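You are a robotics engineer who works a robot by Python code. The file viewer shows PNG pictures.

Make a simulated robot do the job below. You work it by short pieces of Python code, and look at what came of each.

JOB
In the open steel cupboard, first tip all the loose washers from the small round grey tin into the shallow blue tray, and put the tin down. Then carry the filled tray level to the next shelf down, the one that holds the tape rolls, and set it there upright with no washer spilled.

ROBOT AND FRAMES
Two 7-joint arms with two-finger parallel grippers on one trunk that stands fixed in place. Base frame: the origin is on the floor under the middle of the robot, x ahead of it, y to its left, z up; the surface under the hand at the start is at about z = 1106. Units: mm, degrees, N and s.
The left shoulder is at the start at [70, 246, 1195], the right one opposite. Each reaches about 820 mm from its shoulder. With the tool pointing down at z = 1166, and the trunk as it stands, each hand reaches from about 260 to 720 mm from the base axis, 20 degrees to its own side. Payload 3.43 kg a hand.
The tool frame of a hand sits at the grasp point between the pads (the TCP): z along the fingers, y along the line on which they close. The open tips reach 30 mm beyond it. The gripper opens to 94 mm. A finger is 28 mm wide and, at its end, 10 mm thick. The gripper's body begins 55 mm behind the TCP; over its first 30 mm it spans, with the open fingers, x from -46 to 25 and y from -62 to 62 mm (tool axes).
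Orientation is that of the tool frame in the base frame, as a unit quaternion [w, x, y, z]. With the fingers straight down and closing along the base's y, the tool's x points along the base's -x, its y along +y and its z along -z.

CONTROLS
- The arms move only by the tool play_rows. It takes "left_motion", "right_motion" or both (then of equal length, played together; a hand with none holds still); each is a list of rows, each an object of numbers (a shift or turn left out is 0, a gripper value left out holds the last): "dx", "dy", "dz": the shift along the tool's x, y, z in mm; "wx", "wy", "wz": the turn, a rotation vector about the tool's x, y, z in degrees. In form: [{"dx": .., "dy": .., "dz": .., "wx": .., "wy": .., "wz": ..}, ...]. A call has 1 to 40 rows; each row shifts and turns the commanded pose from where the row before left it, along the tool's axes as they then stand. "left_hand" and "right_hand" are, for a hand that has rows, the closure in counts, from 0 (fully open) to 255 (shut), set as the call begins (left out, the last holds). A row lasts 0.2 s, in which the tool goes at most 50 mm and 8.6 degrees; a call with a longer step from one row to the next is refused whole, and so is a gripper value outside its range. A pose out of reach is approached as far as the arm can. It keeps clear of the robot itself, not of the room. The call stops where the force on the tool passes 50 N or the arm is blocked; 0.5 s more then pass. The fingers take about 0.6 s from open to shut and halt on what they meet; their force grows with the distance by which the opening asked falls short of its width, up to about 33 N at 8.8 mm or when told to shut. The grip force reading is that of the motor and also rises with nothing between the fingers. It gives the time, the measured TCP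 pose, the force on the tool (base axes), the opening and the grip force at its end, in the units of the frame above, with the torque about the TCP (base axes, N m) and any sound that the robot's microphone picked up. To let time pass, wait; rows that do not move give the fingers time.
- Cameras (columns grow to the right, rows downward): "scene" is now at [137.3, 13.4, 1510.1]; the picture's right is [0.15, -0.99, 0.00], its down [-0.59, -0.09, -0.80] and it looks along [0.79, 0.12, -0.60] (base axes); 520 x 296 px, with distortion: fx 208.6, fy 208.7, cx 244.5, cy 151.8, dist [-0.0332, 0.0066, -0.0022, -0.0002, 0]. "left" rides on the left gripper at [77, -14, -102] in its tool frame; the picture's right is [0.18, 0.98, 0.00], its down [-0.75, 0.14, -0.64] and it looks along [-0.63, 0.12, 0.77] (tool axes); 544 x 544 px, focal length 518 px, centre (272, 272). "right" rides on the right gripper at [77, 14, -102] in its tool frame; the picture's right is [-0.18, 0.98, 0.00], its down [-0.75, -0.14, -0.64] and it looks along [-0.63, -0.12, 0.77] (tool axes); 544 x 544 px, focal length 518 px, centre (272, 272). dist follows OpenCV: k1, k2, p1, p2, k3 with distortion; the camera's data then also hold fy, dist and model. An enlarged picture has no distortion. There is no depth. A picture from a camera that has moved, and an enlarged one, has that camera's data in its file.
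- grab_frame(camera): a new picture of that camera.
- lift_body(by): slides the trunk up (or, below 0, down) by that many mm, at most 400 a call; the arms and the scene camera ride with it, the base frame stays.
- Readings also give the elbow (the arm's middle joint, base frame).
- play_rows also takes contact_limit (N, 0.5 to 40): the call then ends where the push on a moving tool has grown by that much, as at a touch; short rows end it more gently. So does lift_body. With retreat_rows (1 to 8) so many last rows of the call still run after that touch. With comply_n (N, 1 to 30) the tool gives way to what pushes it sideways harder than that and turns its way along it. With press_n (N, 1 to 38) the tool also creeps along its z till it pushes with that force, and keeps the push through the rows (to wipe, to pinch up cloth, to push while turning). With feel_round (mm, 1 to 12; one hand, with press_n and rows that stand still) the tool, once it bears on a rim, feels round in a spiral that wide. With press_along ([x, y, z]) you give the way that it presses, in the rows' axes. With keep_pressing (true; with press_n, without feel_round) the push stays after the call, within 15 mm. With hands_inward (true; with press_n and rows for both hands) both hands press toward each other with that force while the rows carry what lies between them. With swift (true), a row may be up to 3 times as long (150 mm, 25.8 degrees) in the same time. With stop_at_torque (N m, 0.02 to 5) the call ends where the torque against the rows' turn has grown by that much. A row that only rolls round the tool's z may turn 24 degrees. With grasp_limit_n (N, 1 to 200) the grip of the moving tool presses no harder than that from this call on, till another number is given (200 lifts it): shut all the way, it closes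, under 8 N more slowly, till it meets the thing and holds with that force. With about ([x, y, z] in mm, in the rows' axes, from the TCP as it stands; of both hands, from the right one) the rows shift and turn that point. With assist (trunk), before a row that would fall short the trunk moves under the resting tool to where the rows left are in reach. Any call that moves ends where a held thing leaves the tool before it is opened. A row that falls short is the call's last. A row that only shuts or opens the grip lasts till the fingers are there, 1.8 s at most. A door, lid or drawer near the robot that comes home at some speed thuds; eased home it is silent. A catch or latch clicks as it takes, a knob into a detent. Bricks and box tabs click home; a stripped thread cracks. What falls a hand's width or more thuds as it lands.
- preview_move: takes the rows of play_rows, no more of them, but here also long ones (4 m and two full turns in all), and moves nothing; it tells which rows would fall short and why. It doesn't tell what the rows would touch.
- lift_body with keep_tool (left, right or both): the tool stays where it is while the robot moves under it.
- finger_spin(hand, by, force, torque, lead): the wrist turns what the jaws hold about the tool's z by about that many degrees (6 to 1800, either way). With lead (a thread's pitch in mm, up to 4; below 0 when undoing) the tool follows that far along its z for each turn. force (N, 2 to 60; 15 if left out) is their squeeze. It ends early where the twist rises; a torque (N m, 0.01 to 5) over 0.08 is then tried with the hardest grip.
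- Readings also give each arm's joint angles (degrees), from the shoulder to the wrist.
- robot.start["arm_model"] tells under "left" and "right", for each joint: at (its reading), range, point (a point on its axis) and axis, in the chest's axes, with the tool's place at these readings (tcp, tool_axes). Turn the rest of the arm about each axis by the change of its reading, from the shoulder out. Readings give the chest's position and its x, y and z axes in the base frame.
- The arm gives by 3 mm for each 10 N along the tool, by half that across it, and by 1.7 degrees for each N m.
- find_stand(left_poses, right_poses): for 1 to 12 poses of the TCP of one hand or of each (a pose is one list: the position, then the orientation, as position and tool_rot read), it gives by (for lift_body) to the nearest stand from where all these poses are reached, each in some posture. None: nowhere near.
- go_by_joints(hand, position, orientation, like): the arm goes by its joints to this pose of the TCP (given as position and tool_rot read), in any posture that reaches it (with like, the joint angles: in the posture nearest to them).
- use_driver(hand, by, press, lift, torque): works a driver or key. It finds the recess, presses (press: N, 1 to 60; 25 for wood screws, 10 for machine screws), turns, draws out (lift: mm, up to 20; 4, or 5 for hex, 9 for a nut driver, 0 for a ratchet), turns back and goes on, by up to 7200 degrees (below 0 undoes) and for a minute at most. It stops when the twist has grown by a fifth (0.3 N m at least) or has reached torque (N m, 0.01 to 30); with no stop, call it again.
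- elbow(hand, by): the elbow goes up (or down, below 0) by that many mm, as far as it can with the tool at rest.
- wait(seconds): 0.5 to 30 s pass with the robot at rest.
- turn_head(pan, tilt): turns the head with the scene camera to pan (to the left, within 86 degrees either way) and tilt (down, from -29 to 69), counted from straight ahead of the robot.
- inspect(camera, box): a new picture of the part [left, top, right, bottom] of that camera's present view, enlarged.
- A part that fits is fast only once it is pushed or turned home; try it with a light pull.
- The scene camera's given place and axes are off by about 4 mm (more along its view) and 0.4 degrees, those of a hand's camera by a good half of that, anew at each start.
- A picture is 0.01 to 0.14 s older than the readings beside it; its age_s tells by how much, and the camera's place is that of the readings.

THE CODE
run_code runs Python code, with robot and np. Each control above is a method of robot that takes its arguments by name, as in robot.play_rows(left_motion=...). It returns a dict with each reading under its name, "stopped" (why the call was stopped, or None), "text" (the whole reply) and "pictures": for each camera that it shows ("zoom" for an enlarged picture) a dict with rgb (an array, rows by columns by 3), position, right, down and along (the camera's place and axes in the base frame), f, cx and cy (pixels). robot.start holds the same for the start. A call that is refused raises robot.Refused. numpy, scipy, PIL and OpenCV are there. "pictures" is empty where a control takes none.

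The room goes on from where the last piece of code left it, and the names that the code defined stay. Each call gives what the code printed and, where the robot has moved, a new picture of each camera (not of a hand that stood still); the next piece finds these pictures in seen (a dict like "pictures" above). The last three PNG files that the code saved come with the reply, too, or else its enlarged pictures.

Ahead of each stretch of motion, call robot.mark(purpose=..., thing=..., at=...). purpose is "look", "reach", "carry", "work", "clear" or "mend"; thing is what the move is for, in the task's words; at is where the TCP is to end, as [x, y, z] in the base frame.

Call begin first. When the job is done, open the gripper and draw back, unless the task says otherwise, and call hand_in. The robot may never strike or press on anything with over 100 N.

Request:
begin()

```text
The code runs in /workdir/runs/start0.
time: 0.0
left_position: [424.9, 216.4, 1453.6]
left_tool_rot: [0.0, 0.0, 1.0, 0.0]
left_force: [0.0, -0.8, -0.1]
left_ft_torque: [0.0, 0.0, 0.02]
left_gripper_width: 93.8
left_finger_force: 0.1
left_joint angles: [167.9, 15.1, 32.7, 58.8, 87.6, 160.3, 129.7]
left_elbow: [153.5, 305.0, 1465.8]
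right_position: [459.4, -169.6, 1415.9]
right_tool_rot: [0.0, 0.0, 1.0, 0.0]
right_force: [1.2, -0.3, -0.3]
right_ft_torque: [0.03, -0.01, -0.01]
right_gripper_width: 93.9
right_finger_force: 0.2
right_joint angles: [165.8, 6.1, 25.0, 59.8, 113.6, 140.6, 144.7]
right_elbow: [168.4, -265.0, 1468.6]
trunk travel left (down, up): [-775.0, 65.0]
chest position: [0.7, 0.1, 1193.8]
chest axes: [[1.0, 0.0, -0.0001], [0.0, 1.0, 0.0], [0.0001, 0.0, 1.0]]
head pan, tilt: [8.7, 36.7]
at 0 s; pictures: scene, right, left
```

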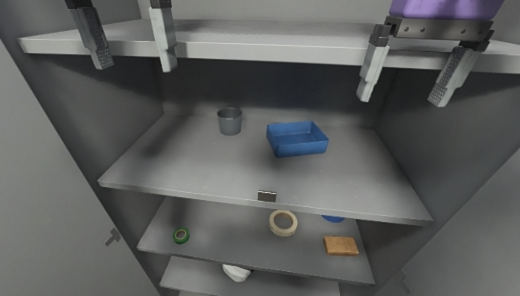

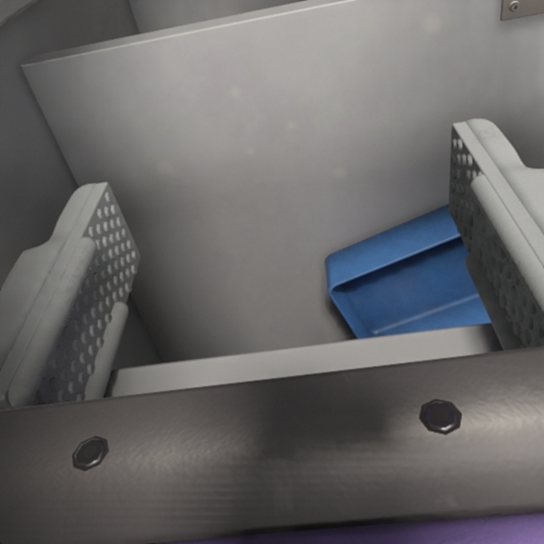

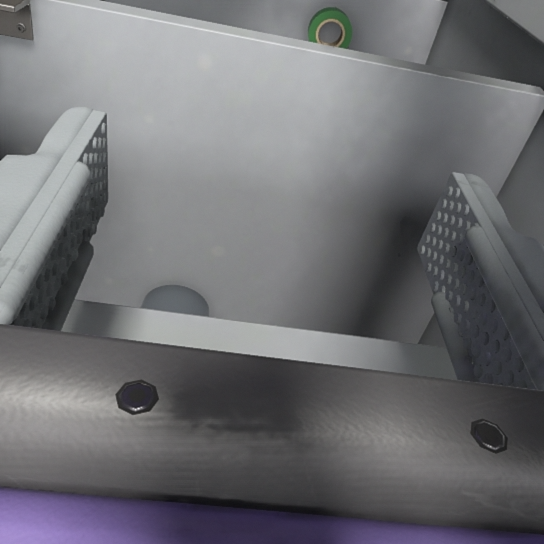

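```python
import json
s=robot.start
print(s.keys())
for k,v in s.items():
    if k not in('pictures','text'): print(k, v)
for c,p in s['pictures'].items():
    print(c,{k:(v if k!='rgb' else v.shape) for k,v in p.items()})
r=robot.inspect(camera='scene',box=[190,80,350,171])
z=r['pictures']['zoom']; print({k:(v if k!='rgb' else v.shape) for k,v in z.items()})
```

```text
dict_keys(['stopped', 'text', 'time', 'left_position', 'left_tool_rot', 'left_force', 'left_ft_torque', 'left_gripper_width', 'left_finger_force', 'left_joint angles', 'left_elbow', 'right_position', 'right_tool_rot', 'right_force', 'right_ft_torque', 'right_gripper_width', 'right_finger_force', 'right_joint angles', 'right_elbow', 'trunk travel left (down, up)', 'chest position', 'chest axes', 'head pan, tilt', 'pictures', 'arm_model'])
stopped None
time 0.0
left_position [424.9, 216.4, 1453.6]
left_tool_rot [0.0, 0.0, 1.0, 0.0]
left_force [0.0, -0.8, -0.1]
left_ft_torque [0.0, 0.0, 0.02]
left_gripper_width 93.8
left_finger_force 0.1
left_joint angles [167.9, 15.1, 32.7, 58.8, 87.6, 160.3, 129.7]
left_elbow [153.5, 305.0, 1465.8]
right_position [459.4, -169.6, 1415.9]
right_tool_rot [0.0, 0.0, 1.0, 0.0]
right_force [1.2, -0.3, -0.3]
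right_ft_torque [0.03, -0.01, -0.01]
right_gripper_width 93.9
right_finger_force 0.2
right_joint angles [165.8, 6.1, 25.0, 59.8, 113.6, 140.6, 144.7]
right_elbow [168.4, -265.0, 1468.6]
trunk travel left (down, up) [-775.0, 65.0]
chest position [0.7, 0.1, 1193.8]
chest axes [[1.0, 0.0, -0.0001], [0.0, 1.0, 0.0], [0.0001, 0.0, 1.0]]
head pan, tilt [8.7, 36.7]
arm_model {'left': {'at': [167.93, 15.06, 32.72, 58.78, 87.6, 160.29, 129.67], 'range': [[-66.0, 170.0], [-23.0, 147.0], [-147.0, 147.0], [2.0, 144.0], [-164.0, 164.0], [-164.0, 164.0], [-172.0, 172.0]], 'point': [[69.9, 177.0, 0.1], [69.9, 246.2, 0.1], [87.4, 268.8, 82.1], [153.6, 306.0, 272.4], [234.8, 287.2, 345.8], [424.3, 216.3, 449.6], [424.4, 216.3, 394.6]], 'axis': [[0.0, -1.0, 0.0], [-0.9779, 0.0, 0.209], [-0.2019, -0.2597, -0.9443], [0.4829, 0.8124, -0.3267], [-0.8333, 0.3118, -0.4565], [-0.667, 0.5528, 0.4995], [-0.0008, 0.0001, 1.0]], 'slides': [False, False, False, False, False, False, False], 'tcp': [424.5, 216.3, 259.6], 'tool_axes': [[-1.0, -0.0001, -0.0008], [-0.0001, 1.0, -0.0001], [0.0008, -0.0001, -1.0]]}, 'right': {'at': [165.78, 6.07, 24.99, 59.77, 113.57, 140.62, 144.75], 'range': [[-66.0, 170.0], [-23.0, 147.0], [-147.0, 147.0], [2.0, 144.0], [-164.0, 164.0], [-164.0, 164.0], [-172.0, 172.0]], 'point': [[69.9, -177.1, 0.1], [69.9, -246.3, 0.1], [91.1, -255.5, 83.8], [167.0, -264.5, 273.9], [255.4, -240.3, 336.6], [458.1, -169.8, 411.7], [458.2, -169.8, 356.7]], 'axis': [[0.0, -1.0, 0.0], [0.9694, 0.0, -0.2456], [0.2442, -0.1057, 0.9639], [-0.386, 0.9013, 0.1966], [0.8916, 0.3098, 0.3303], [0.5002, 0.7074, -0.4994], [0.0008, 0.0006, -1.0]], 'slides': [False, False, False, False, False, False, False], 'tcp': [458.3, -169.7, 221.7], 'tool_axes': [[-1.0, 0.0, -0.0008], [0.0, 1.0, 0.0006], [0.0008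, 0.0006, -1.0]]}}
scene {'position': array([ 137.3,   13.4, 1510.1]), 'right': array([ 0.1517, -0.9884,  0.    ]), 'down': array([-0.5903, -0.0906, -0.8021]), 'along': array([ 0.7928,  0.1217, -0.5972]), 'f': 208.6, 'cx': 244.5, 'cy': 151.8, 'fy': 208.7, 'dist': array([-0.0332,  0.0066, -0.0022, -0.0002,  0.    ]), 'model': 'radial', 'age_s': 0.055, 'rgb': (296, 520, 3)}
right {'position': array([ 382.5, -154.3, 1517.9]), 'right': array([1.842e-01, 9.829e-01, 6.000e-04]), 'down': array([ 0.7532, -0.1416,  0.6423]), 'along': array([ 0.6314, -0.1178, -0.7665]), 'f': 518.4, 'cx': 272.0, 'cy': 272.0, 'age_s': 0.042, 'rgb': (544, 544, 3)}
left {'position': array([ 348.3,  201.5, 1557. ]), 'right': array([-1.827e-01,  9.832e-01, -8.000e-04]), 'down': array([0.7528, 0.1404, 0.6431]), 'along': array([ 0.6325,  0.1169, -0.7657]), 'f': 518.4, 'cx': 272.0, 'cy': 272.0, 'age_s': 0.033, 'rgb': (544, 544, 3)}
{'position': array([ 137.3,   13.4, 1510.1]), 'right': array([ 0.1517, -0.9884,  0.    ]), 'down': array([-0.5903, -0.0906, -0.8021]), 'along': array([ 0.7928,  0.1217, -0.5972]), 'f': 670.8, 'cx': 176.4, 'cy': 232.6, 'age_s': 0.055, 'rgb': (295, 520, 3)}
at 0 s; pictures: 002_zoom.png
```

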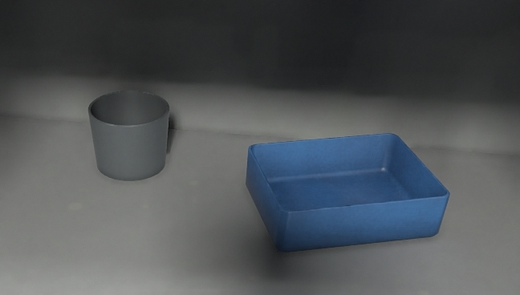

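```python
from PIL import Image, ImageDraw
import cv2
from scipy.spatial.transform import Rotation as Rot
def ray(p,u,v):
    if 'dist' in p:
        K=np.array([[p['f'],0,p['cx']],[0,p.get('fy',p['f']),p['cy']],[0,0,1]])
        x,y=cv2.undistortPoints(np.array([[[u,v]]],float),K,np.array(p['dist']))[0,0]
    else:
        x=(u-p['cx'])/p['f']; y=(v-p['cy'])/p['f']
    d=np.array(p['along'])+x*np.array(p['right'])+y*np.array(p['down'])
    return np.array(p['position'],float),d/np.linalg.norm(d)
def onz(p,u,v,z):
    o,d=ray(p,u,v); return o+d*(z-o[2])/d[2]
def onx(p,u,v,x):
    o,d=ray(p,u,v); return o+d*(x-o[0])/d[0]
def proj(p,P):
    P=np.atleast_2d(np.array(P,float))-p['position']
    c=np.stack([P@p['right'],P@p['down'],P@p['along']],1)
    if 'dist' in p:
        K=np.array([[p['f'],0,p['cx']],[0,p.get('fy',p['f']),p['cy']],[0,0,1]])
        return cv2.projectPoints(c,np.zeros(3),np.zeros(3),K,np.array(p['dist']))[0][:,0]
    return np.stack([p['cx']+p['f']*c[:,0]/c[:,2],p['cy']+p['f']*c[:,1]/c[:,2]],1)
def tri(rs):
    A=np.zeros((3,3));b=np.zeros(3)
    for o,d in rs:
        M=np.eye(3)-np.outer(d,d);A+=M;b+=M@o
    P=np.linalg.solve(A,b)
    return P,[float(np.linalg.norm(np.cross(P-o,d))) for o,d in rs]
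def save(p,name,k=2,gam=1.0):
    a=p['rgb'] if isinstance(p,dict) else p
    a=(255*(a/255.)**gam).astype(np.uint8)
    im=Image.fromarray(a); im=im.resize((int(im.width*k),int(im.height*k)),Image.BICUBIC); im.save(name); return im
def zoom(cam,box,name=None,k=2,gam=0.8):
    p=robot.inspect(camera=cam,box=box)['pictures']['zoom']
    if name: save(p,name,k,gam)
    return p
np.set_printoptions(precision=1,suppress=True)
S0=s['pictures']['scene']
save(S0,'a.png',2.5,0.7)
Z1=zoom('scene',[130,175,390,296],'b.png')
Z2=zoom('scene',[0,0,260,148],'c.png')
```

```text
at 0 s; pictures: a.png, b.png, c.png
```

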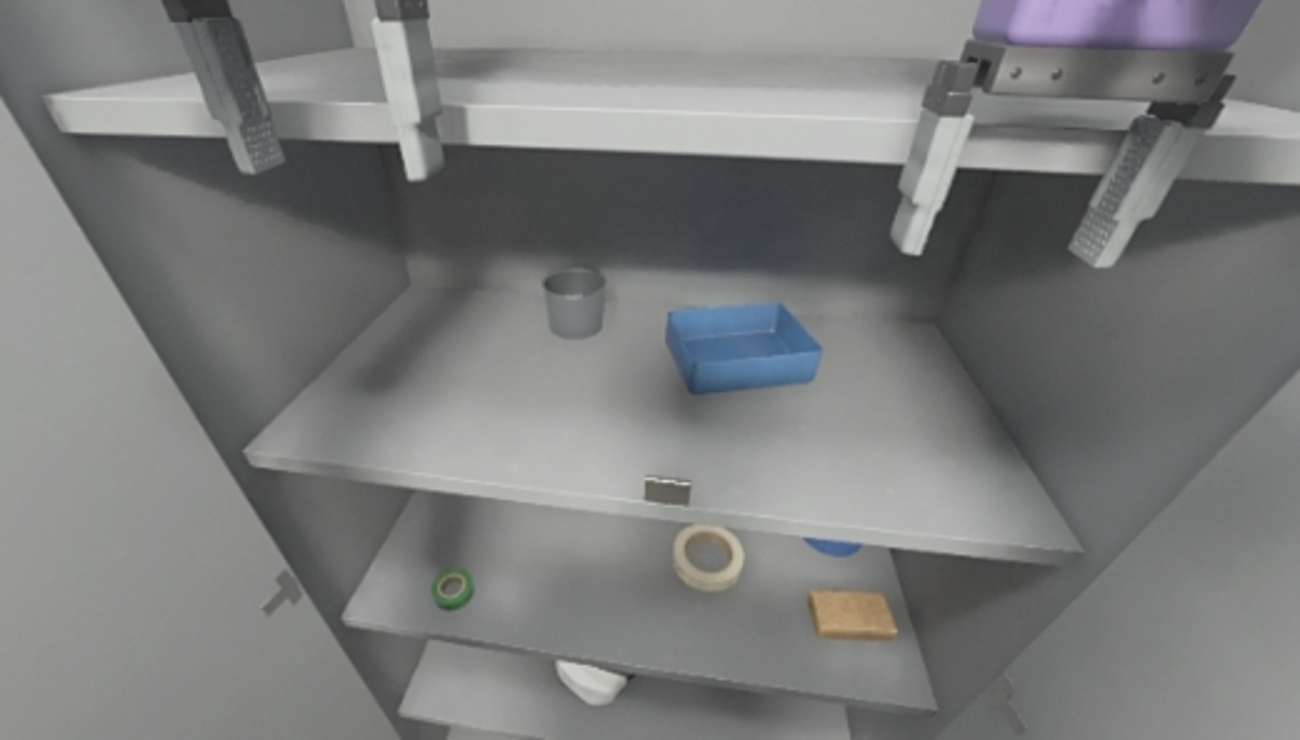

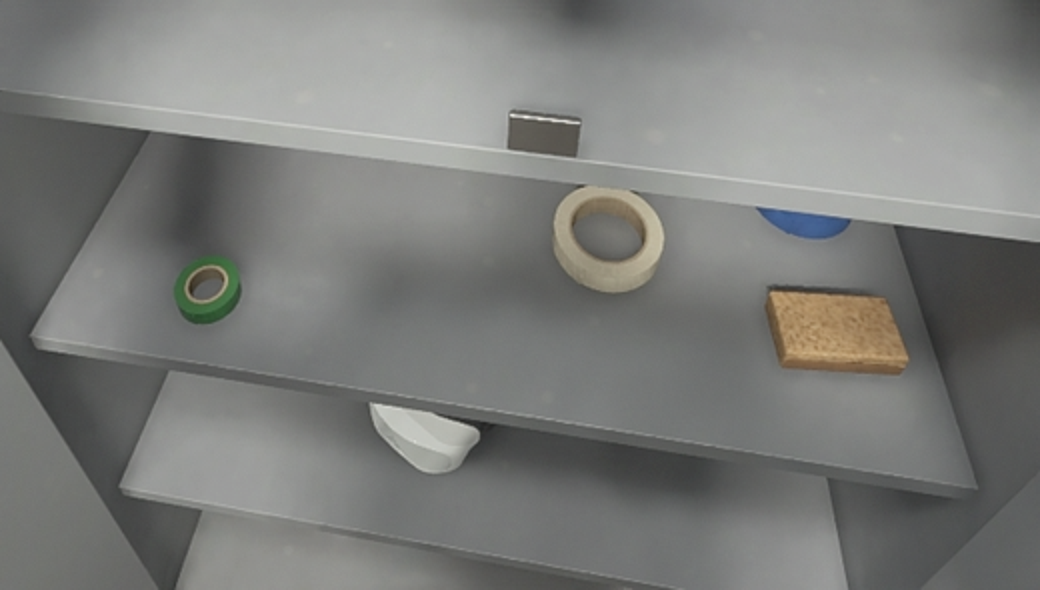

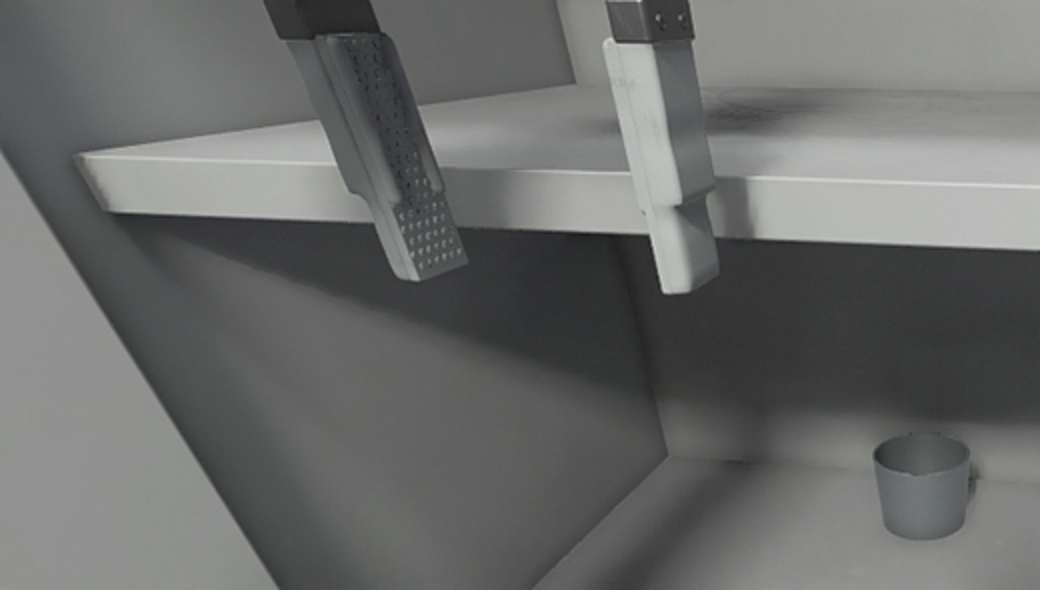

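```python
f=lambda u,v:((u+.5)/2.5-.5,(v+.5)/2.5-.5)
for n,uv in dict(FL=(245,451),FR=(1083,550),BL=(409,284),BR=(935,322),catchL=(644,501),catchR=(690,505)).items():
    print(n,onz(S0,*f(*uv),1106))
R0=s['pictures']['right'];L0=s['pictures']['left']
print('FR tri',tri([ray(S0,*f(1083,550)),ray(R0,22,67)]))
print('R FR',onz(R0,22,67,1106),onz(R0,360,1,1106))
print('L edge',onz(L0,543,98,1106),onz(L0,100,7,1106))
for n,uv in dict(topFL=(47,97),topFLb=(62,132),midFLb=(252,465),lowFL=(343,618),lowFR=(937,708),low2=(399,710)).items():
    for x in (480,490,500): print(n,onx(S0,*f(*uv),x))
Zt=zoom('scene',[200,100,260,140],'a.png')
Zb=zoom('scene',[255,112,342,162],'b.png')
Zr=zoom('right',[300,150,520,370],'c.png')
```

```text
FL [ 480.7  478.7 1106. ]
FR [ 479.6 -372.1 1106. ]
BL [ 896.   486.2 1106. ]
BR [ 897.3 -375.3 1106. ]
catchL [ 480.3   33.9 1106. ]
catchR [ 482.   -11.4 1106. ]
FR tri (array([ 481. , -372.1, 1104.8]), [1.0488290862644556, 1.0488290862645202])
R FR [ 481.2 -370.5 1106. ] [ 483.  -108.3 1106. ]
L edge [ 478.9  469.6 1106. ] [ 475.4   85.6 1106. ]
topFL [ 480.   473.8 1456.2]
topFL [ 490.   487.2 1454.6]
topFL [ 500.   500.7 1453. ]
topFLb [ 480.   478.1 1433.1]
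topFLb [ 490.   491.7 1430.8]
topFLb [ 500.   505.2 1428.6]
midFLb [ 480.   479.4 1084.5]
midFLb [ 490.   493.  1072.1]
midFLb [ 500.   506.6 1059.7]
lowFL [480.  480.1 753.3]
lowFL [490.  493.7 731.2]
lowFL [500.  507.3 709.1]
lowFR [ 480.  -370.8  757.3]
lowFR [ 490.  -382.   735.3]
lowFR [ 500.  -393.2  713.4]
low2 [480.  481.  411.9]
low2 [490.  494.6 379.9]
low2 [500.  508.3 347.8]
at 0 s; pictures: a.png, b.png, c.png
```

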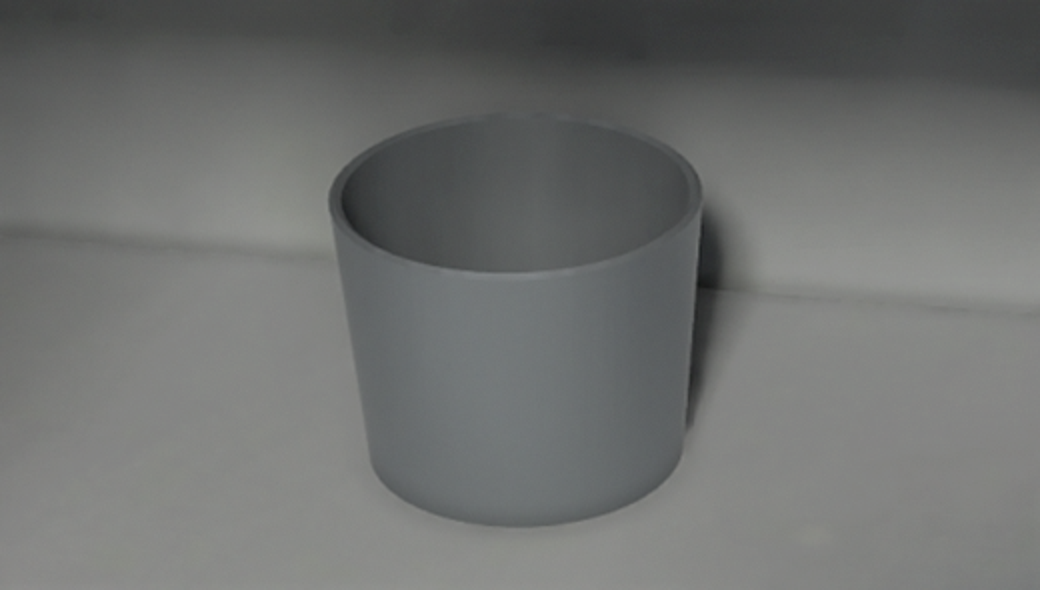

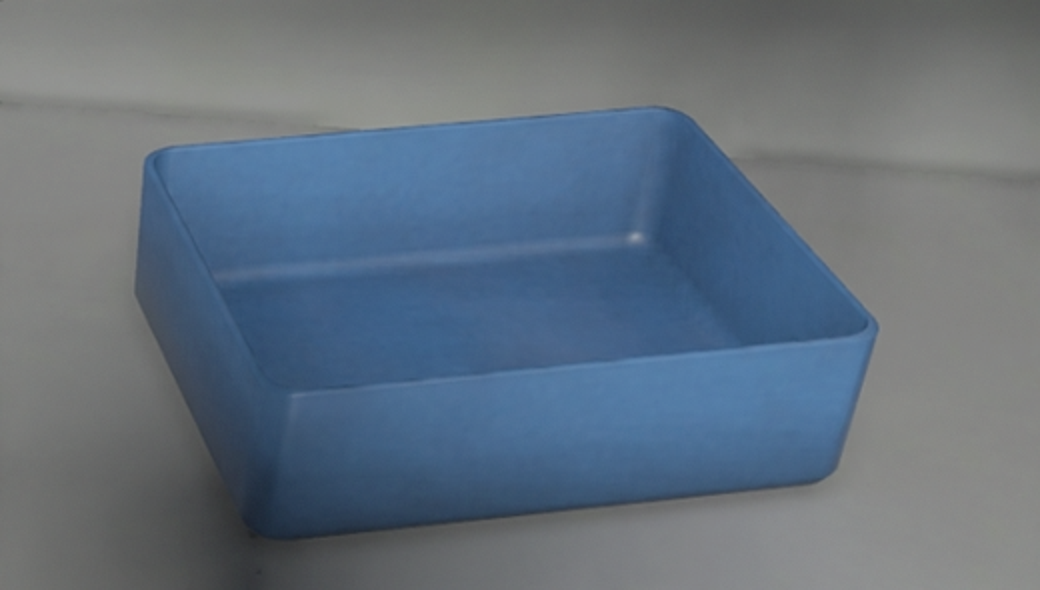

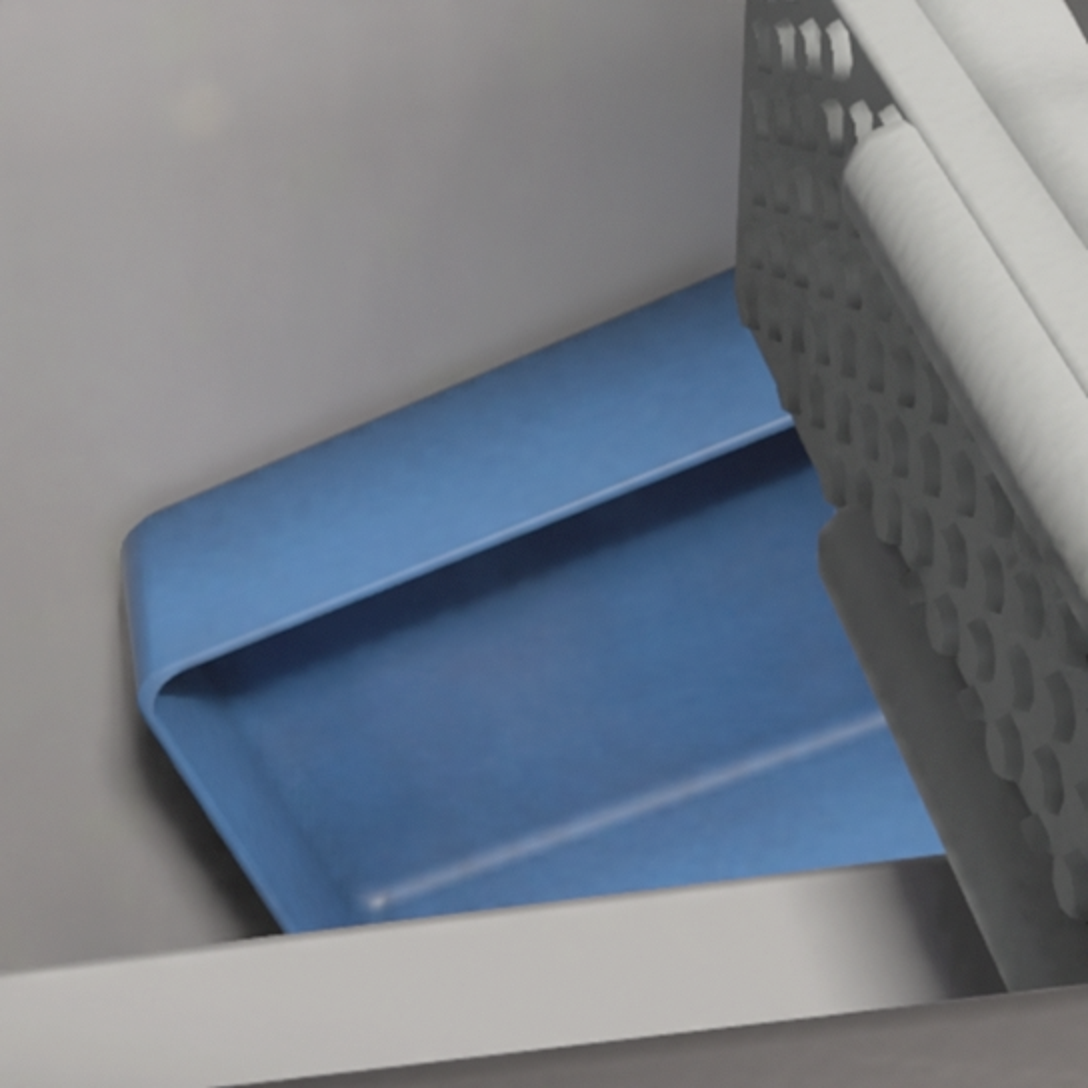

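```python
from scipy.optimize import least_squares
h=lambda u,v:(u/2,v/2)
top=[(329,200),(703,197),(515,112),(520,281),(400,258),(640,254),(400,133),(640,135)]
bot=[(525,527),(372,468),(682,460),(420,508),(630,506)]
def res(q):
    x,y,r,H=q
    e=[np.hypot(*(onz(Zt,*h(*uv),1106+H)[:2]-[x,y]))-r for uv in top]
    e+=[np.hypot(*(onz(Zt,*h(*uv),1106)[:2]-[x,y]))-r for uv in bot]
    return e
o=least_squares(res,[780,180,35,60]);print(o.x,o.fun)
for uv in [(143,305),(175,285),(208,310),(155,290),(197,293)]: print(onz(L0,*uv,1106))
# tray: edges
edges={ # (pic, pts, side, top?)
}
E=[(Zb,[(310,392),(580,364),(850,336)],'f',1),(Zb,[(300,540),(560,512),(810,484)],'f',0),
(Zb,[(180,146),(420,125),(640,106)],'b',1),(Zb,[(700,124),(790,219),(872,312)],'r',1),(Zb,[(148,175),(200,270),(255,372)],'l',1),(Zb,[(137,300),(190,412),(243,522)],'l',0),
(Zr,[(160,510),(450,385),(730,268)],'f',0),(Zr,[(200,655),(500,530),(785,414)],'f',1),(Zr,[(150,725),(280,930)],'r',1)]
def res2(q):
    x,y,a,D,W,H=q
    ex=np.array([np.cos(np.radians(a)),np.sin(np.radians(a))]);ey=np.array([-ex[1],ex[0]])
    e=[]
    for p,pts,sd,t in E:
        for uv in pts:
            P=onz(p,*h(*uv),1106+H*t)[:2]-[x,y]
            e.append({'f':-P@ex-D/2,'b':P@ex-D/2,'l':P@ey-W/2,'r':-P@ey-W/2}[sd])
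    return e
o2=least_squares(res2,[730,-50,15,120,170,45]);print(o2.x,o2.fun)
g=lambda u,v:(u/2,v/2)
for n,uv,z in [('green',(207,284),775),('greenfront',(203,323),756),('mask',(608,225),780),('maskfront',(610,293),756),('maskL',(553,225),780),('maskR',(664,235),780),('blue',(812,238),756),('cork',(783,368),756),('cork',(905,374),756),('cork',(769,291),780)]:
    print(n,onz(Z1,*g(*uv),z))
print('catch top',onx(Z1,*g(511,112),482),onx(Z1,*g(581,117),482))
```

```text
[807.1 169.9  44.7  67.7] [ 0.9  0.9  1.   1.7 -1.5  0.4  1.  -1.3  1.2 -2.3 -2.4 -0.1  0.6]
[ 800.1  127.5 1106. ]
[ 760.9  163.3 1106. ]
[ 794.1  205.1 1106. ]
[ 773.   140.7 1106. ]
[ 768.7  189.5 1106. ]
[744.6 -66.   18.7 128.3 170.1  47.6] [ 0.8  0.8  0.8  1.8  2.3  2.3  0.2  0.  -0.2  0.6  1.4  0.4  0.9  0.4
  0.1 -0.6 -0.4 -0.4 -2.  -1.7 -2.3 -1.4 -0.7 -0.6 -1.8 -0.6]
green [546.1 325.5 775. ]
greenfront [516.8 321.1 756. ]
mask [671.2 -65.4 780. ]
maskfront [608.7 -70.3 756. ]
maskL [662.5  -8.4 780. ]
maskR [ 667.8 -122.8  780. ]
blue [ 705.5 -283.1  756. ]
cork [ 557.  -229.3  756. ]
cork [ 568.3 -339.8  756. ]
cork [ 619.3 -220.7  780. ]
catch top [ 482.    32.4 1138.1] [ 482.   -10.1 1140.6]
at 0 s; pictures: none, as the robot has not moved
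```

```python
def res(q):
    x,y,r,rb,H=q
    e=[np.hypot(*(onz(Zt,*h(*uv),1106+H)[:2]-[x,y]))-r for uv in top]
    e+=[np.hypot(*(onz(Zt,*h(*uv),1106)[:2]-[x,y]))-rb for uv in bot]
    return e
o=least_squares(res,[780,180,45,40,60]);print(o.x,o.fun)
Zl=zoom('left',[120,245,230,355],'a.png',1.5)
Zh1=zoom('scene',[70,205,170,270],'b.png',1.5)
Zh2=zoom('scene',[350,240,450,296],'c.png',1.5)
```

```text
[801.9 168.8  44.7  40.6  70.3] [ 0.5  0.6  0.6  1.3 -2.   0.   0.5 -1.6 -0.1  0.1 -0.1 -0.2  0.3]
at 0 s; pictures: a.png, b.png, c.png
```

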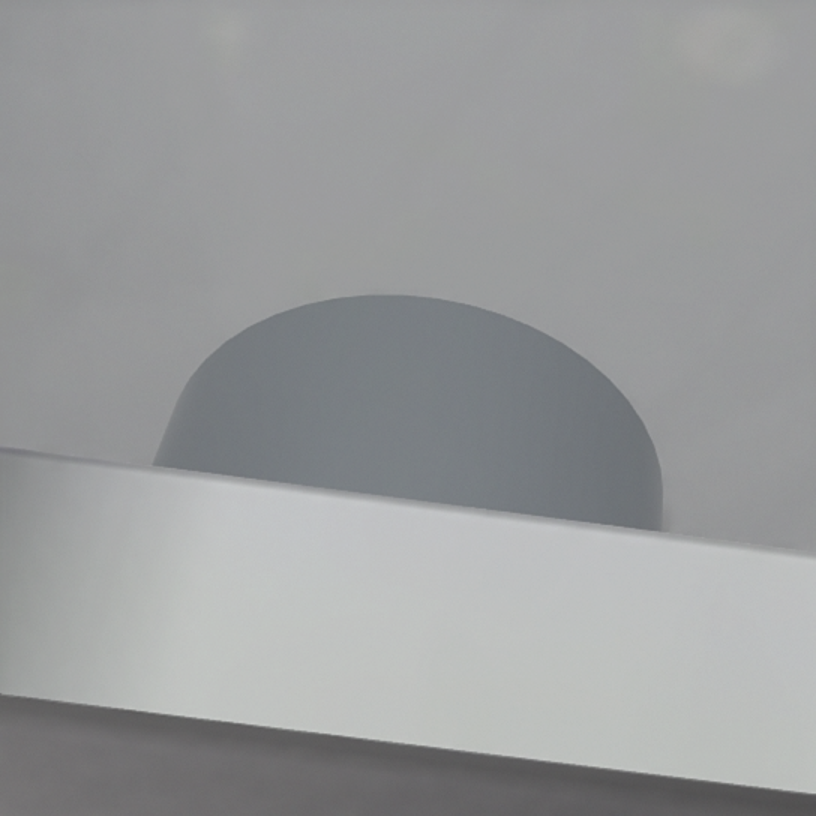

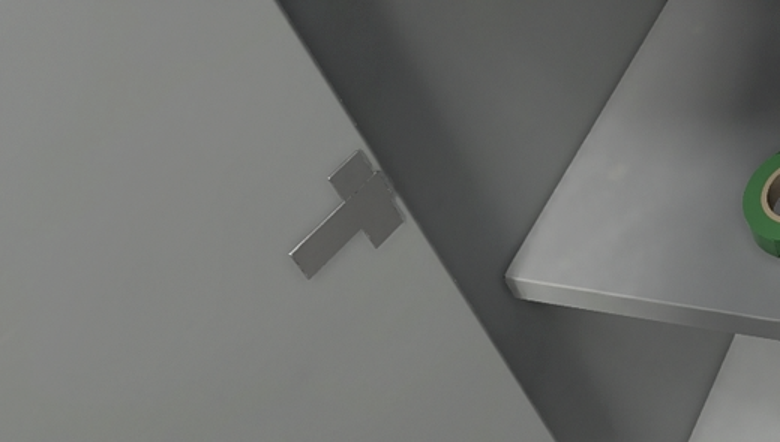

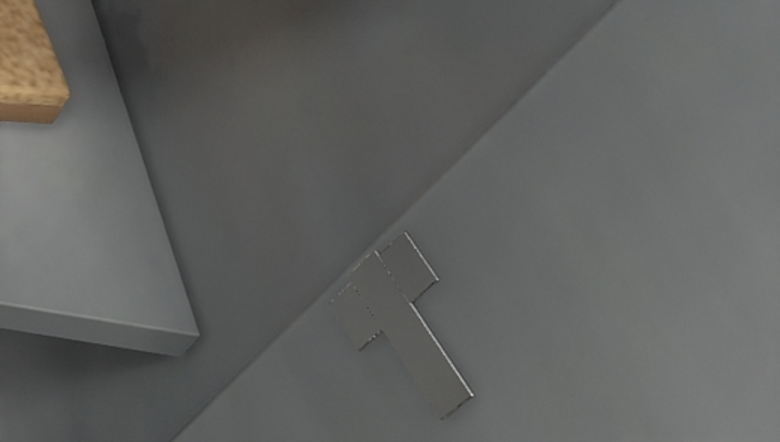

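```python
k=lambda u,v:(u/1.5,v/1.5)
def ony(p,u,v,y):
    o,d=ray(p,u,v); return o+d*(y-o[1])/d[1]
a=ony(Zh1,*k(377,171),482); b=onz(Zh1,*k(290,254),a[2]); print('Ldoor',a,b,np.degrees(np.arctan2(*(b-a)[1::-1])))
a=ony(Zh2,*k(377,251),-375); b=onz(Zh2,*k(472,396),a[2]); print('Rdoor',a,b,np.degrees(np.arctan2(*(b-a)[1::-1])))
print(ony(Zh1,*k(278,0),482),ony(Zh2,*k(620,0),-375))
pts=[onz(Zl,*k(*uv),1106)[:2] for uv in [(190,383),(240,333),(310,302),(390,294),(480,308),(570,350),(635,415),(660,475)]]
o=least_squares(lambda q:[np.hypot(*(p-q[:2]))-q[2] for p in pts],[800,168,40]);print(o.x,o.fun)
AM=s['arm_model']
def fk(hand,q,cz=1193.8):
    m=AM[hand];R=np.eye(3);t=np.zeros(3);pts=[];axs=[]
    for i in range(7):
        a=np.array(m['axis'][i]);a/=np.linalg.norm(a);p=np.array(m['point'][i])
        pts.append(R@p+t);axs.append(R@a)
        Ri=Rot.from_rotvec(a*np.radians(q[i]-m['at'][i])).as_matrix()
        t=t+R@(p-Ri@p);R=R@Ri
    c=np.array([0.7,0.1,cz])
    return R@np.array(m['tcp'])+t+c,R@np.array(m['tool_axes']).T,np.array(pts)+c,np.array(axs)
for hd in('left','right'):
    P,R,pts,axs=fk(hd,np.zeros(7));print(hd,P,np.round(R,2),pts,axs.round(2),sep='\n')
r=robot.preview_move(left_motion=[dict(dx=100,dz=100)]);print(r)
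```

```text
Ldoor [452.8 482.  904.4] [407.  494.7 904.4] 164.44408784336272
Rdoor [ 452.7 -375.   900.1] [ 406.8 -386.5  900.1] -165.90463620740869
[ 457.   482.  1030.5] [ 455.4 -375.  1068.3]
[800.  167.   39.6] [-0.2 -0.   0.3  0.1 -0.1 -0.2 -0.2  0.3]
left
[ 70.6 246.3 379.9]
[[-1. -0.  0.]
 [-0.  1. -0.]
 [-0. -0. -1.]]
[[  70.6  177.1 1193.9]
 [  70.6  246.3 1193.9]
 [  70.6  246.3 1107.1]
 [  41.   246.3  904.3]
 [  70.6  246.3  797.3]
 [  70.7  246.3  569.9]
 [  70.6  246.3  514.9]]
[[ 0.  -1.   0. ]
 [ 1.   0.   0. ]
 [-0.   0.   1. ]
 [-0.   1.  -0. ]
 [-0.   0.   1. ]
 [ 0.  -0.9  0.5]
 [-0.   0.   1. ]]
right
[  70.4 -246.2  379.9]
[[-1.  0. -0.]
 [ 0.  1.  0.]
 [ 0.  0. -1.]]
[[  70.6 -177.  1193.9]
 [  70.6 -246.2 1193.9]
 [  70.6 -246.2 1107.1]
 [  41.  -246.2  904.3]
 [  70.6 -246.2  797.3]
 [  70.5 -246.2  569.9]
 [  70.5 -246.2  514.9]]
[[ 0.  -1.   0. ]
 [-1.   0.  -0. ]
 [ 0.   0.  -1. ]
 [ 0.   1.   0. ]
 [-0.   0.  -1. ]
 [-0.  -0.9 -0.5]
 [-0.   0.  -1. ]]
{'stopped': None, 'text': 'every row is in reach', 'every row is in reach': '', 'pictures': {}}
at 0 s; pictures: scene
```

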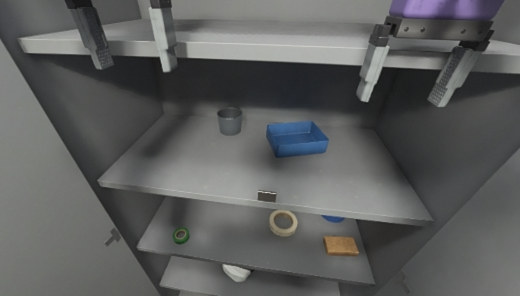

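```python
from scipy.interpolate import CubicSpline, PchipInterpolator
def Rypr(yaw,pitch,roll):
    # roll 0 = camera on top, tool z forward; pitch>0 = down
    B=np.array([[0,0,1],[0,-1,0],[1,0,0]],float).T
    return Rot.from_euler('ZYX',[yaw,pitch,roll],degrees=True).as_matrix()@B
def q2R(q): return Rot.from_quat([q[1],q[2],q[3],q[0]]).as_matrix()
def R2q(R):
    q=Rot.from_matrix(R).as_quat();return [q[3],q[0],q[1],q[2]]
def ypr(R):
    B=np.array([[0,0,1],[0,-1,0],[1,0,0]],float).T
    return Rot.from_matrix(R@B.T).as_euler('ZYX',degrees=True)
def mkrows(P0,R0,poses):
    rows=[];P=np.array(P0,float);R=R0
    for P1,R1 in poses:
        d=R.T@(np.array(P1)-P);w=np.degrees(Rot.from_matrix(R.T@R1).as_rotvec())
        rows.append(dict(zip(['dx','dy','dz','wx','wy','wz'],map(float,np.r_[d,w]))));P=np.array(P1,float);R=R1
    return rows
def rowmax(rows):
    a=np.array([[r[k] for k in ['dx','dy','dz','wx','wy','wz']] for r in rows]);return np.linalg.norm(a[:,:3],axis=1).max().round(1),np.linalg.norm(a[:,3:],axis=1).max().round(1)
def boxd(P,lo,hi):
    d=np.maximum(np.array(lo)-P,P-np.array(hi));return np.linalg.norm(np.maximum(d,0),axis=1)+np.minimum(d.max(1),0)
def segd2(P,a,b):
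    a=np.array(a,float);b=np.array(b,float);t=np.clip((P[:,:2]-a)@(b-a)/((b-a)@(b-a)),0,1);return np.linalg.norm(P[:,:2]-a-t[:,None]*(b-a),axis=1)
def room(P):
    D={'up':boxd(P,[478,-375,1432],[900,482,1457]),'mid':boxd(P,[478,-375,1083],[900,482,1106]),'low':boxd(P,[478,-375,733],[900,482,756]),
     'catch':boxd(P,[478,-13,1106],[515,36,1141]),'back':896-P[:,0],'Lw':segd2(P,[455,480],[900,480]),'Rw':segd2(P,[455,-372],[900,-372]),'Ld':segd2(P,[455,480],[40,591]),'Rd':segd2(P,[455,-372],[40,-478])}
    return D
def grid(x,y,z): return np.array([[a,b,c] for a in x for b in y for c in z],float)
def handpts(hand):
    sy=-14 if hand=='left' else 14
    A=np.vstack([grid([-14,14],[-58,58],[-30,0,30]),grid([-46,-10,25],[-62,-30,0,30,62],[-55,-85]),grid([-48,0,40],[-60,0,60],[-110,-135])])
    Bq=np.array([[77,sy,-102],[0,0,-160],[0,0,-190]],float)
    return np.vstack([A,Bq]),np.r_[np.zeros(len(A)),35,52,55]
def clear(hand,P,R):
    H,r=handpts(hand);W=P+H@R.T;D=room(W);n=min(D,key=lambda n:(D[n]-r).min());return n,round(float((D[n]-r).min()))
def armclear(hand,q,cz):
    _,_,pts,_=fk(hand,q,cz);t=np.linspace(0,1,12)[:,None]
    W=np.vstack([pts[1]+t*(pts[3]-pts[1]),pts[3]+t*(pts[4]-pts[3]),pts[4]+t*(pts[5]-pts[4])]);D=room(W);n=min(D,key=lambda n:D[n].min());return n,round(float(D[n].min()-55))
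def ik(hand,P,R,q0,cz=1193.8,w=0.02):
    rg=np.array(AM[hand]['range']);q0=np.clip(q0,rg[:,0]+.6,rg[:,1]-.6)
    def e(q):
        p,r,_,_=fk(hand,q,cz);return np.r_[p-P,3*np.degrees(Rot.from_matrix(r@R.T).as_rotvec()),w*(q-q0)]
    o=least_squares(e,q0,bounds=(rg[:,0]+.5,rg[:,1]-.5));return o.x,np.linalg.norm(o.fun[:6])
def simulate(hand,poses,q,cz=1193.8,every=2):
    q=np.array(q,float)
    for i,(P,R) in enumerate(poses):
        q,er=ik(hand,P,R,q,cz)
        if i%every==0 or i==len(poses)-1: print(i,P.round(),q.round(),'el',fk(hand,q,cz)[2][3].round(),round(er,1),clear(hand,P,R),armclear(hand,q,cz))
    return q
def ease(n,a=0.2,b=0.2):
    t=(np.arange(n)+.5)/n;v=np.minimum(1,np.minimum(t/max(a,1e-6),(1-t)/max(b,1e-6)));c=np.cumsum(v);return c/c[-1]
def path(keys,ts,n,a=0.15,b=0.2,kind='pchip'):
    K=np.array(keys,float);ts=np.array(ts,float)/ts[-1]
    sp=PchipInterpolator(ts,K) if kind=='pchip' else CubicSpline(ts,K,bc_type='natural')
    return [(v[:3],Rypr(*v[3:])) for v in sp(ease(n,a,b))]
print(Rypr(0,90,-180).round(2))
keys=[[424.9,216.4,1453.6,0,90,-180],[405,212,1385,0,78,-140],[425,205,1310,-1,58,-95],[510,195,1255,-3,36,-45],[660,180,1205,-5,17,0]]
PL=path(keys,[0,1,2,3,4.1],32,kind='cubic')
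rows=mkrows(s['left_position'],q2R(s['left_tool_rot']),PL);print(rowmax(rows))
q=simulate('left',PL,s['left_joint angles'])
print(robot.preview_move(left_motion=rows)['text'])
```

```text
[[-1.  0.  0.]
 [ 0.  1.  0.]
 [-0.  0. -1.]]
(np.float64(22.9), np.float64(8.9))
0 [ 424.  216. 1453.] [168.  16.  33.  59.  88. 160. 130.] el [ 154.  308. 1466.] 0.0 ('up', 39) ('up', 134)
2 [ 421.  216. 1444.] [168.  20.  38.  64.  90. 153. 134.] el [ 149.  326. 1463.] 0.0 ('up', 37) ('up', 130)
4 [ 415.  215. 1427.] [169.  26.  44.  73.  92. 144. 138.] el [ 142.  354. 1455.] 0.0 ('up', 30) ('up', 122)
6 [ 408.  213. 1406.] [169.  33.  49.  83.  93. 135. 137.] el [ 136.  384. 1442.] 0.0 ('up', 15) ('up', 112)
8 [ 405.  212. 1383.] [169.  39.  53.  92.  93. 127. 135.] el [ 132.  409. 1427.] 0.0 ('up', 11) ('Ld', 97)
10 [ 406.  210. 1359.] [169.  44.  55. 101.  92. 118. 131.] el [ 129.  431. 1411.] 0.0 ('up', 16) ('Ld', 77)
12 [ 411.  208. 1335.] [169.  49.  57. 109.  89. 110. 126.] el [ 128.  449. 1395.] 0.0 ('up', 27) ('Ld', 60)
14 [ 423.  205. 1313.] [168.  53.  57. 116.  85. 101. 119.] el [ 128.  462. 1381.] 0.0 ('up', 44) ('Ld', 47)
16 [ 441.  203. 1293.] [166.  55.  56. 122.  80.  92. 111.] el [ 132.  471. 1369.] 0.0 ('up', 49) ('Ld', 37)
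18 [ 466.  200. 1276.] [164.  56.  54. 125.  73.  83. 103.] el [ 138.  475. 1361.] 0.0 ('up', 48) ('Ld', 32)
20 [ 497.  196. 1260.] [161.  56.  51. 127.  65.  74.  96.] el [ 149.  473. 1359.] 0.0 ('up', 50) ('Ld', 31)
22 [ 534.  193. 1246.] [156.  53.  47. 125.  55.  65.  91.] el [ 165.  465. 1361.] 0.0 ('up', 51) ('Ld', 34)
24 [ 575.  188. 1231.] [151.  49.  45. 121.  45.  57.  89.] el [ 188.  452. 1364.] 0.0 ('up', 61) ('Ld', 41)
26 [ 616.  184. 1218.] [145.  45.  43. 116.  35.  51.  88.] el [ 214.  435. 1363.] 0.0 ('up', 73) ('Ld', 51)
28 [ 644.  182. 1210.] [141.  41.  43. 111.  28.  48.  88.] el [ 232.  422. 1360.] 0.0 ('mid', 74) ('Ld', 59)
30 [ 658.  180. 1206.] [139.  40.  43. 108.  24.  47.  88.] el [ 242.  415. 1358.] 0.0 ('mid', 71) ('Ld', 63)
31 [ 660.  180. 1205.] [139.  39.  43. 108.  24.  47.  88.] el [ 243.  414. 1357.] 0.0 ('mid', 71) ('Ld', 63)
every row is in reach
at 0 s; pictures: scene
```

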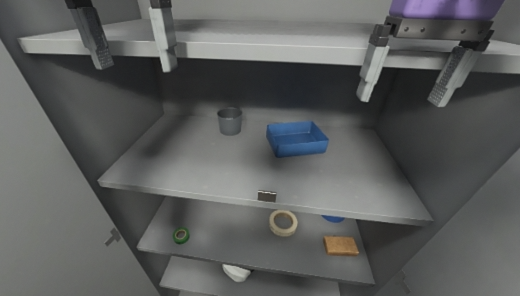

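```python
def elbow_for(hand,W,j1,cz=1193.8):
    q0=np.array(AM[hand]['at'])
    def e(v):
        q=q0.copy();q[0]=j1;q[1:4]=v;return fk(hand,q,cz)[2][5]-W
    o=least_squares(e,[35,50,100]);q=q0.copy();q[0]=j1;q[1:4]=o.x
    return q[:4].round(),fk(hand,q,cz)[2][3].round(),round(np.linalg.norm(o.fun))
for cz in (1193.8,1258,1100):
  print('cz',cz)
  for y in (210,100,0):
    for x,z in [(400,1550),(390,1450),(400,1380),(450,1320)]:
        print(y,x,z,elbow_for('left',np.array([x,y,z]),165,cz))
```

```text
cz 1193.8
210 400 1550 (array([165.,  37.,  52.,  89.]), array([ 152.,  400., 1427.]), 0)
210 390 1450 (array([165.,  45.,  47., 109.]), array([ 147.,  436., 1401.]), 0)
210 400 1380 (array([165.,  44.,  38., 117.]), array([ 151.,  434., 1402.]), 0)
210 450 1320 (array([165.,  20.,  18., 112.]), array([ 169.,  337., 1452.]), 0)
100 400 1550 (array([165.,  19.,  51.,  83.]), array([ 161.,  319., 1461.]), 0)
100 390 1450 (array([165.,  24.,  48., 103.]), array([ 160.,  345., 1453.]), 0)
100 400 1380 (array([165.,  20.,  40., 111.]), array([ 165.,  327., 1457.]), 0)
100 450 1320 (array([165.,  -3.,  22., 106.]), array([ 172.,  219., 1465.]), 0)
0 400 1550 (array([165.,   0.,  48.,  71.]), array([ 165.,  225., 1469.]), 0)
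0 390 1450 (array([165.,   5.,  48.,  92.]), array([ 165.,  248., 1469.]), 0)
0 400 1380 (array([165.,  -0.,  42.,  99.]), array([ 167.,  225., 1468.]), 0)
0 450 1320 (array([165., -22.,  24.,  94.]), array([ 165.,  129., 1443.]), 0)
cz 1258
210 400 1550 (array([165.,  41.,  48., 102.]), array([ 150.,  421., 1477.]), 0)
210 390 1450 (array([165.,  46.,  40., 118.]), array([ 148.,  442., 1459.]), 0)
210 400 1380 (array([165.,  40.,  29., 123.]), array([ 156.,  420., 1476.]), 0)
210 450 1320 (array([165., -13.,  -0., 117.]), array([ 172.,  181., 1523.]), 10)
100 400 1550 (array([165.,  22.,  48.,  96.]), array([ 161.,  334., 1520.]), 0)
100 390 1450 (array([165.,  22.,  42., 112.]), array([ 163.,  338., 1519.]), 0)
100 400 1380 (array([165.,  12.,  33., 117.]), array([ 169.,  293., 1528.]), 0)
100 450 1320 (array([165., -27.,   9., 109.]), array([ 165.,  109., 1497.]), 0)
0 400 1550 (array([165.,   3.,  47.,  84.]), array([ 165.,  239., 1533.]), 0)
0 390 1450 (array([165.,   2.,  45., 100.]), array([ 166.,  236., 1533.]), 0)
0 400 1380 (array([165.,  -7.,  37., 105.]), array([ 167.,  192., 1527.]), 0)
0 450 1320 (array([165., -37.,  16.,  98.]), array([ 157.,   66., 1470.]), 0)
cz 1100
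210 400 1550 (array([165.,  24.,  51.,  65.]), array([ 159.,  345., 1359.]), 0)
210 390 1450 (array([165.,  39.,  53.,  93.]), array([ 150.,  410., 1327.]), 0)
210 400 1380 (array([165.,  42.,  47., 104.]), array([ 149.,  424., 1317.]), 0)
210 450 1320 (array([165.,  31.,  31., 102.]), array([ 162.,  380., 1342.]), 0)
100 400 1550 (array([165.,   8.,  47.,  57.]), array([ 165.,  264., 1375.]), 0)
100 390 1450 (array([165.,  21.,  53.,  87.]), array([ 160.,  329., 1364.]), 0)
100 400 1380 (array([165.,  22.,  48.,  98.]), array([ 161.,  335., 1362.]), 0)
100 450 1320 (array([165.,   9.,  32.,  96.]), array([ 169.,  277., 1372.]), 0)
0 400 1550 (array([165., -19.,  18.,  38.]), array([ 168.,  144., 1355.]), 0)
0 390 1450 (array([165.,   3.,  51.,  74.]), array([ 164.,  237., 1376.]), 0)
0 400 1380 (array([165.,   3.,  47.,  86.]), array([ 165.,  240., 1375.]), 0)
0 450 1320 (array([165., -11.,  31.,  84.]), array([ 168.,  177., 1365.]), 0)
at 0 s; pictures: none, as the robot has not moved
```

```python
keys=[[424.9,216.4,1453.6,0,90,-180],[385,178,1378,0,85,-150],[432,155,1290,0,63,-106],[540,158,1230,0,38,-56],[705,168,1175,0,15,0]]
PL=path(keys,[0,1,2,3,4.15],34,kind='cubic')
rows=mkrows(s['left_position'],q2R(s['left_tool_rot']),PL);print(rowmax(rows))
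q=simulate('left',PL,s['left_joint angles'])
PG=path([keys[-1],[801,168,1147,0,15,0]],[0,1],4)
PP=path([[801,168,1147,0,15,0],[780,90,1225,0,15,10],[760,0,1225,0,12,70],[760,-30,1215,0,12,145]],[0,1,2,3],16)
q=simulate('left',PG+PP,q)
print(robot.preview_move(left_motion=mkrows(s['left_position'],q2R(s['left_tool_rot']),PL[1::2]+PG+PP))['text'])
```

```text
(np.float64(22.6), np.float64(8.3))
0 [ 424.  216. 1453.] [168.  15.  33.  59.  88. 160. 130.] el [ 153.  308. 1466.] 0.0 ('up', 40) ('up', 134)
2 [ 417.  211. 1444.] [169.  18.  37.  64.  89. 156. 134.] el [ 149.  320. 1464.] 0.0 ('up', 43) ('up', 131)
4 [ 404.  202. 1428.] [169.  23.  43.  72.  92. 149. 140.] el [ 142.  342. 1459.] 0.0 ('up', 32) ('up', 123)
6 [ 391.  190. 1406.] [169.  29.  48.  81.  95. 142. 144.] el [ 139.  365. 1451.] 0.0 ('up', 26) ('up', 112)
8 [ 385.  180. 1382.] [168.  33.  53.  89.  97. 133. 146.] el [ 139.  385. 1441.] 0.0 ('up', 27) ('up', 102)
10 [ 388.  170. 1356.] [167.  37.  57.  97.  98. 124. 146.] el [ 143.  401. 1430.] 0.0 ('up', 26) ('up', 93)
12 [ 400.  162. 1329.] [165.  40.  59. 104.  96. 113. 143.] el [ 148.  415. 1418.] 0.0 ('up', 26) ('up', 85)
14 [ 419.  157. 1303.] [162.  43.  60. 111.  92. 103. 138.] el [ 155.  424. 1408.] 0.0 ('up', 31) ('Ld', 76)
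16 [ 444.  154. 1280.] [160.  44.  60. 116.  86.  93. 133.] el [ 162.  431. 1399.] 0.0 ('up', 40) ('Ld', 68)
18 [ 473.  154. 1261.] [158.  45.  57. 119.  79.  84. 126.] el [ 170.  434. 1393.] 0.0 ('up', 46) ('Ld', 63)
20 [ 506.  156. 1244.] [155.  44.  54. 121.  70.  76. 120.] el [ 180.  432. 1389.] 0.0 ('up', 47) ('Ld', 62)
22 [ 543.  158. 1229.] [152.  43.  50. 120.  60.  68. 114.] el [ 194.  425. 1387.] 0.0 ('mid', 60) ('Ld', 65)
24 [ 583.  161. 1214.] [149.  39.  46. 117.  50.  60. 110.] el [ 212.  413. 1386.] 0.0 ('mid', 52) ('Ld', 73)
26 [ 626.  163. 1200.] [144.  35.  42. 112.  39.  54. 107.] el [ 234.  396. 1383.] 0.0 ('mid', 47) ('Ld', 84)
28 [ 664.  166. 1188.] [140.  30.  39. 105.  29.  50. 105.] el [ 256.  377. 1377.] 0.0 ('mid', 45) ('up', 89)
30 [ 690.  167. 1180.] [136.  27.  38. 100.  22.  48. 104.] el [ 271.  363. 1370.] 0.0 ('mid', 41) ('mid', 74)
32 [ 703.  168. 1176.] [134.  26.  37.  97.  19.  48. 103.] el [ 279.  356. 1365.] 0.0 ('mid', 39) ('mid', 64)
33 [ 705.  168. 1175.] [134.  25.  37.  97.  19.  48. 103.] el [ 280.  355. 1364.] 0.0 ('mid', 39) ('mid', 63)
0 [ 728.  168. 1168.] [130.  23.  37.  91.  19.  45. 103.] el [ 294.  345. 1353.] 0.0 ('mid', 32) ('mid', 56)
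2 [ 784.  168. 1152.] [121.  18.  39.  74.  24.  37. 102.] el [ 324.  318. 1319.] 0.0 ('mid', 16) ('mid', 40)
4 [ 800.  165. 1153.] [119.  15.  39.  68.  27.  34. 100.] el [ 331.  305. 1310.] 0.0 ('mid', 16) ('mid', 41)
6 [ 792.  137. 1193.] [124.  12.  38.  68.  37.  35.  93.] el [ 323.  287. 1333.] 0.0 ('mid', 55) ('up', 70)
8 [ 783.  101. 1223.] [127.   7.  38.  67.  46.  36.  82.] el [ 315.  262. 1351.] 0.0 ('up', 72) ('up', 52)
10 [ 772.   59. 1225.] [129.  -0.  35.  66.  49.  38.  71.] el [ 311.  228. 1357.] 0.0 ('mid', 68) ('up', 50)
12 [ 762.   14. 1225.] [131. -10.  29.  64.  54.  37.  47.] el [ 300.  181. 1360.] 0.0 ('mid', 55) ('up', 55)
14 [ 760.  -10. 1224.] [131. -17.  23.  60.  62.  35.  16.] el [ 294.  151. 1355.] 0.0 ('mid', 54) ('up', 61)
16 [ 760.  -26. 1220.] [131. -22.  19.  57.  69.  33. -18.] el [ 290.  130. 1346.] 0.0 ('mid', 51) ('up', 68)
18 [ 760.  -30. 1216.] [130. -22.  18.  57.  69.  34. -41.] el [ 290.  127. 1343.] 0.0 ('mid', 45) ('up', 71)
19 [ 760.  -30. 1215.] [130. -22.  18.  57.  69.  34. -43.] el [ 291.  127. 1342.] 0.0 ('mid', 41) ('up', 71)
every row is in reach
at 0 s; pictures: scene
```

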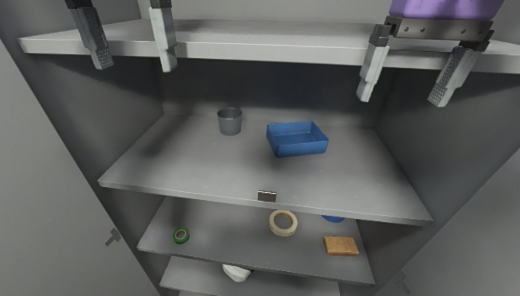

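```python
CMD={hd:(np.array(s[hd+'_position'],float),q2R(s[hd+'_tool_rot'])) for hd in('left','right')}
LAST=s
def show(r,hands=('left','right')):
    print('t',r.get('time'),'stopped',r['stopped'],'chest',r.get('chest position'))
    for hd in hands:
        if hd+'_position' in r:
            print(hd,r[hd+'_position'],'ypr',ypr(q2R(r[hd+'_tool_rot'])),'cmd',CMD[hd][0],'F',r[hd+'_force'],'T',r[hd+'_ft_torque'],'w',r[hd+'_gripper_width'],'gf',r[hd+'_finger_force'],'q',r[hd+'_joint angles'],'el',r[hd+'_elbow'])
    for k_,v in r.items():
        if not k_.startswith(('left_','right_','chest','head','trunk')) and k_ not in('text','pictures','time','stopped'): print('  ',k_,v)
def play(left=None,right=None,**kw):
    global LAST
    a={}
    for hd,ps in(('left',left),('right',right)):
        if ps is not None: a[hd+'_motion']=mkrows(*CMD[hd],ps)
    r=robot.play_rows(**a,**kw)
    for hd,ps in(('left',left),('right',right)):
        if ps is not None:
            CMD[hd]=(np.array(ps[-1][0],float),ps[-1][1]) if not r['stopped'] else (np.array(r[hd+'_position'],float),q2R(r[hd+'_tool_rot']))
    LAST=r;show(r,[hd for hd,ps in(('left',left),('right',right)) if ps is not None]);return r
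keys=[[424.9,216.4,1453.6,0,90,-180],[375,172,1378,0,85,-150],[420,145,1288,0,63,-106],[534,152,1228,0,38,-56],[705,168,1175,0,15,0]]
PL=path(keys,[0,1,2,3,4.15],34,kind='cubic')
print(rowmax(mkrows(*CMD['left'],PL)),[clear('left',*p)[1] for p in PL])
robot.mark(purpose='reach',thing='small round grey tin',at=[801,168,1147])
r=play(left=PL[:16])
```

```text
(np.float64(23.3), np.float64(8.3)) [40, 42, 44, 39, 35, 32, 33, 35, 37, 37, 37, 39, 38, 39, 42, 47, 51, 57, 56, 53, 53, 58, 59, 54, 50, 47, 46, 46, 45, 42, 41, 40, 39, 39]
t 3.9 stopped None chest [-0.6, 0.2, 1194.2]
left [418.6, 144.3, 1287.9] ypr [  -0.1   63.3 -106.5] cmd [ 419.1  145.1 1288.8] F [-0.2, -0.5, 0.2] T [0.0, 0.0, 0.0] w 93.8 gf 0.0 q [147.8, 46.9, 76.2, 115.1, 77.7, 109.2, 136.8] el [191.9, 438.7, 1374.7]
   left joints allow a turn about the tool's z of [310.0, -60.0]
at 4 s; pictures: scene, left
```

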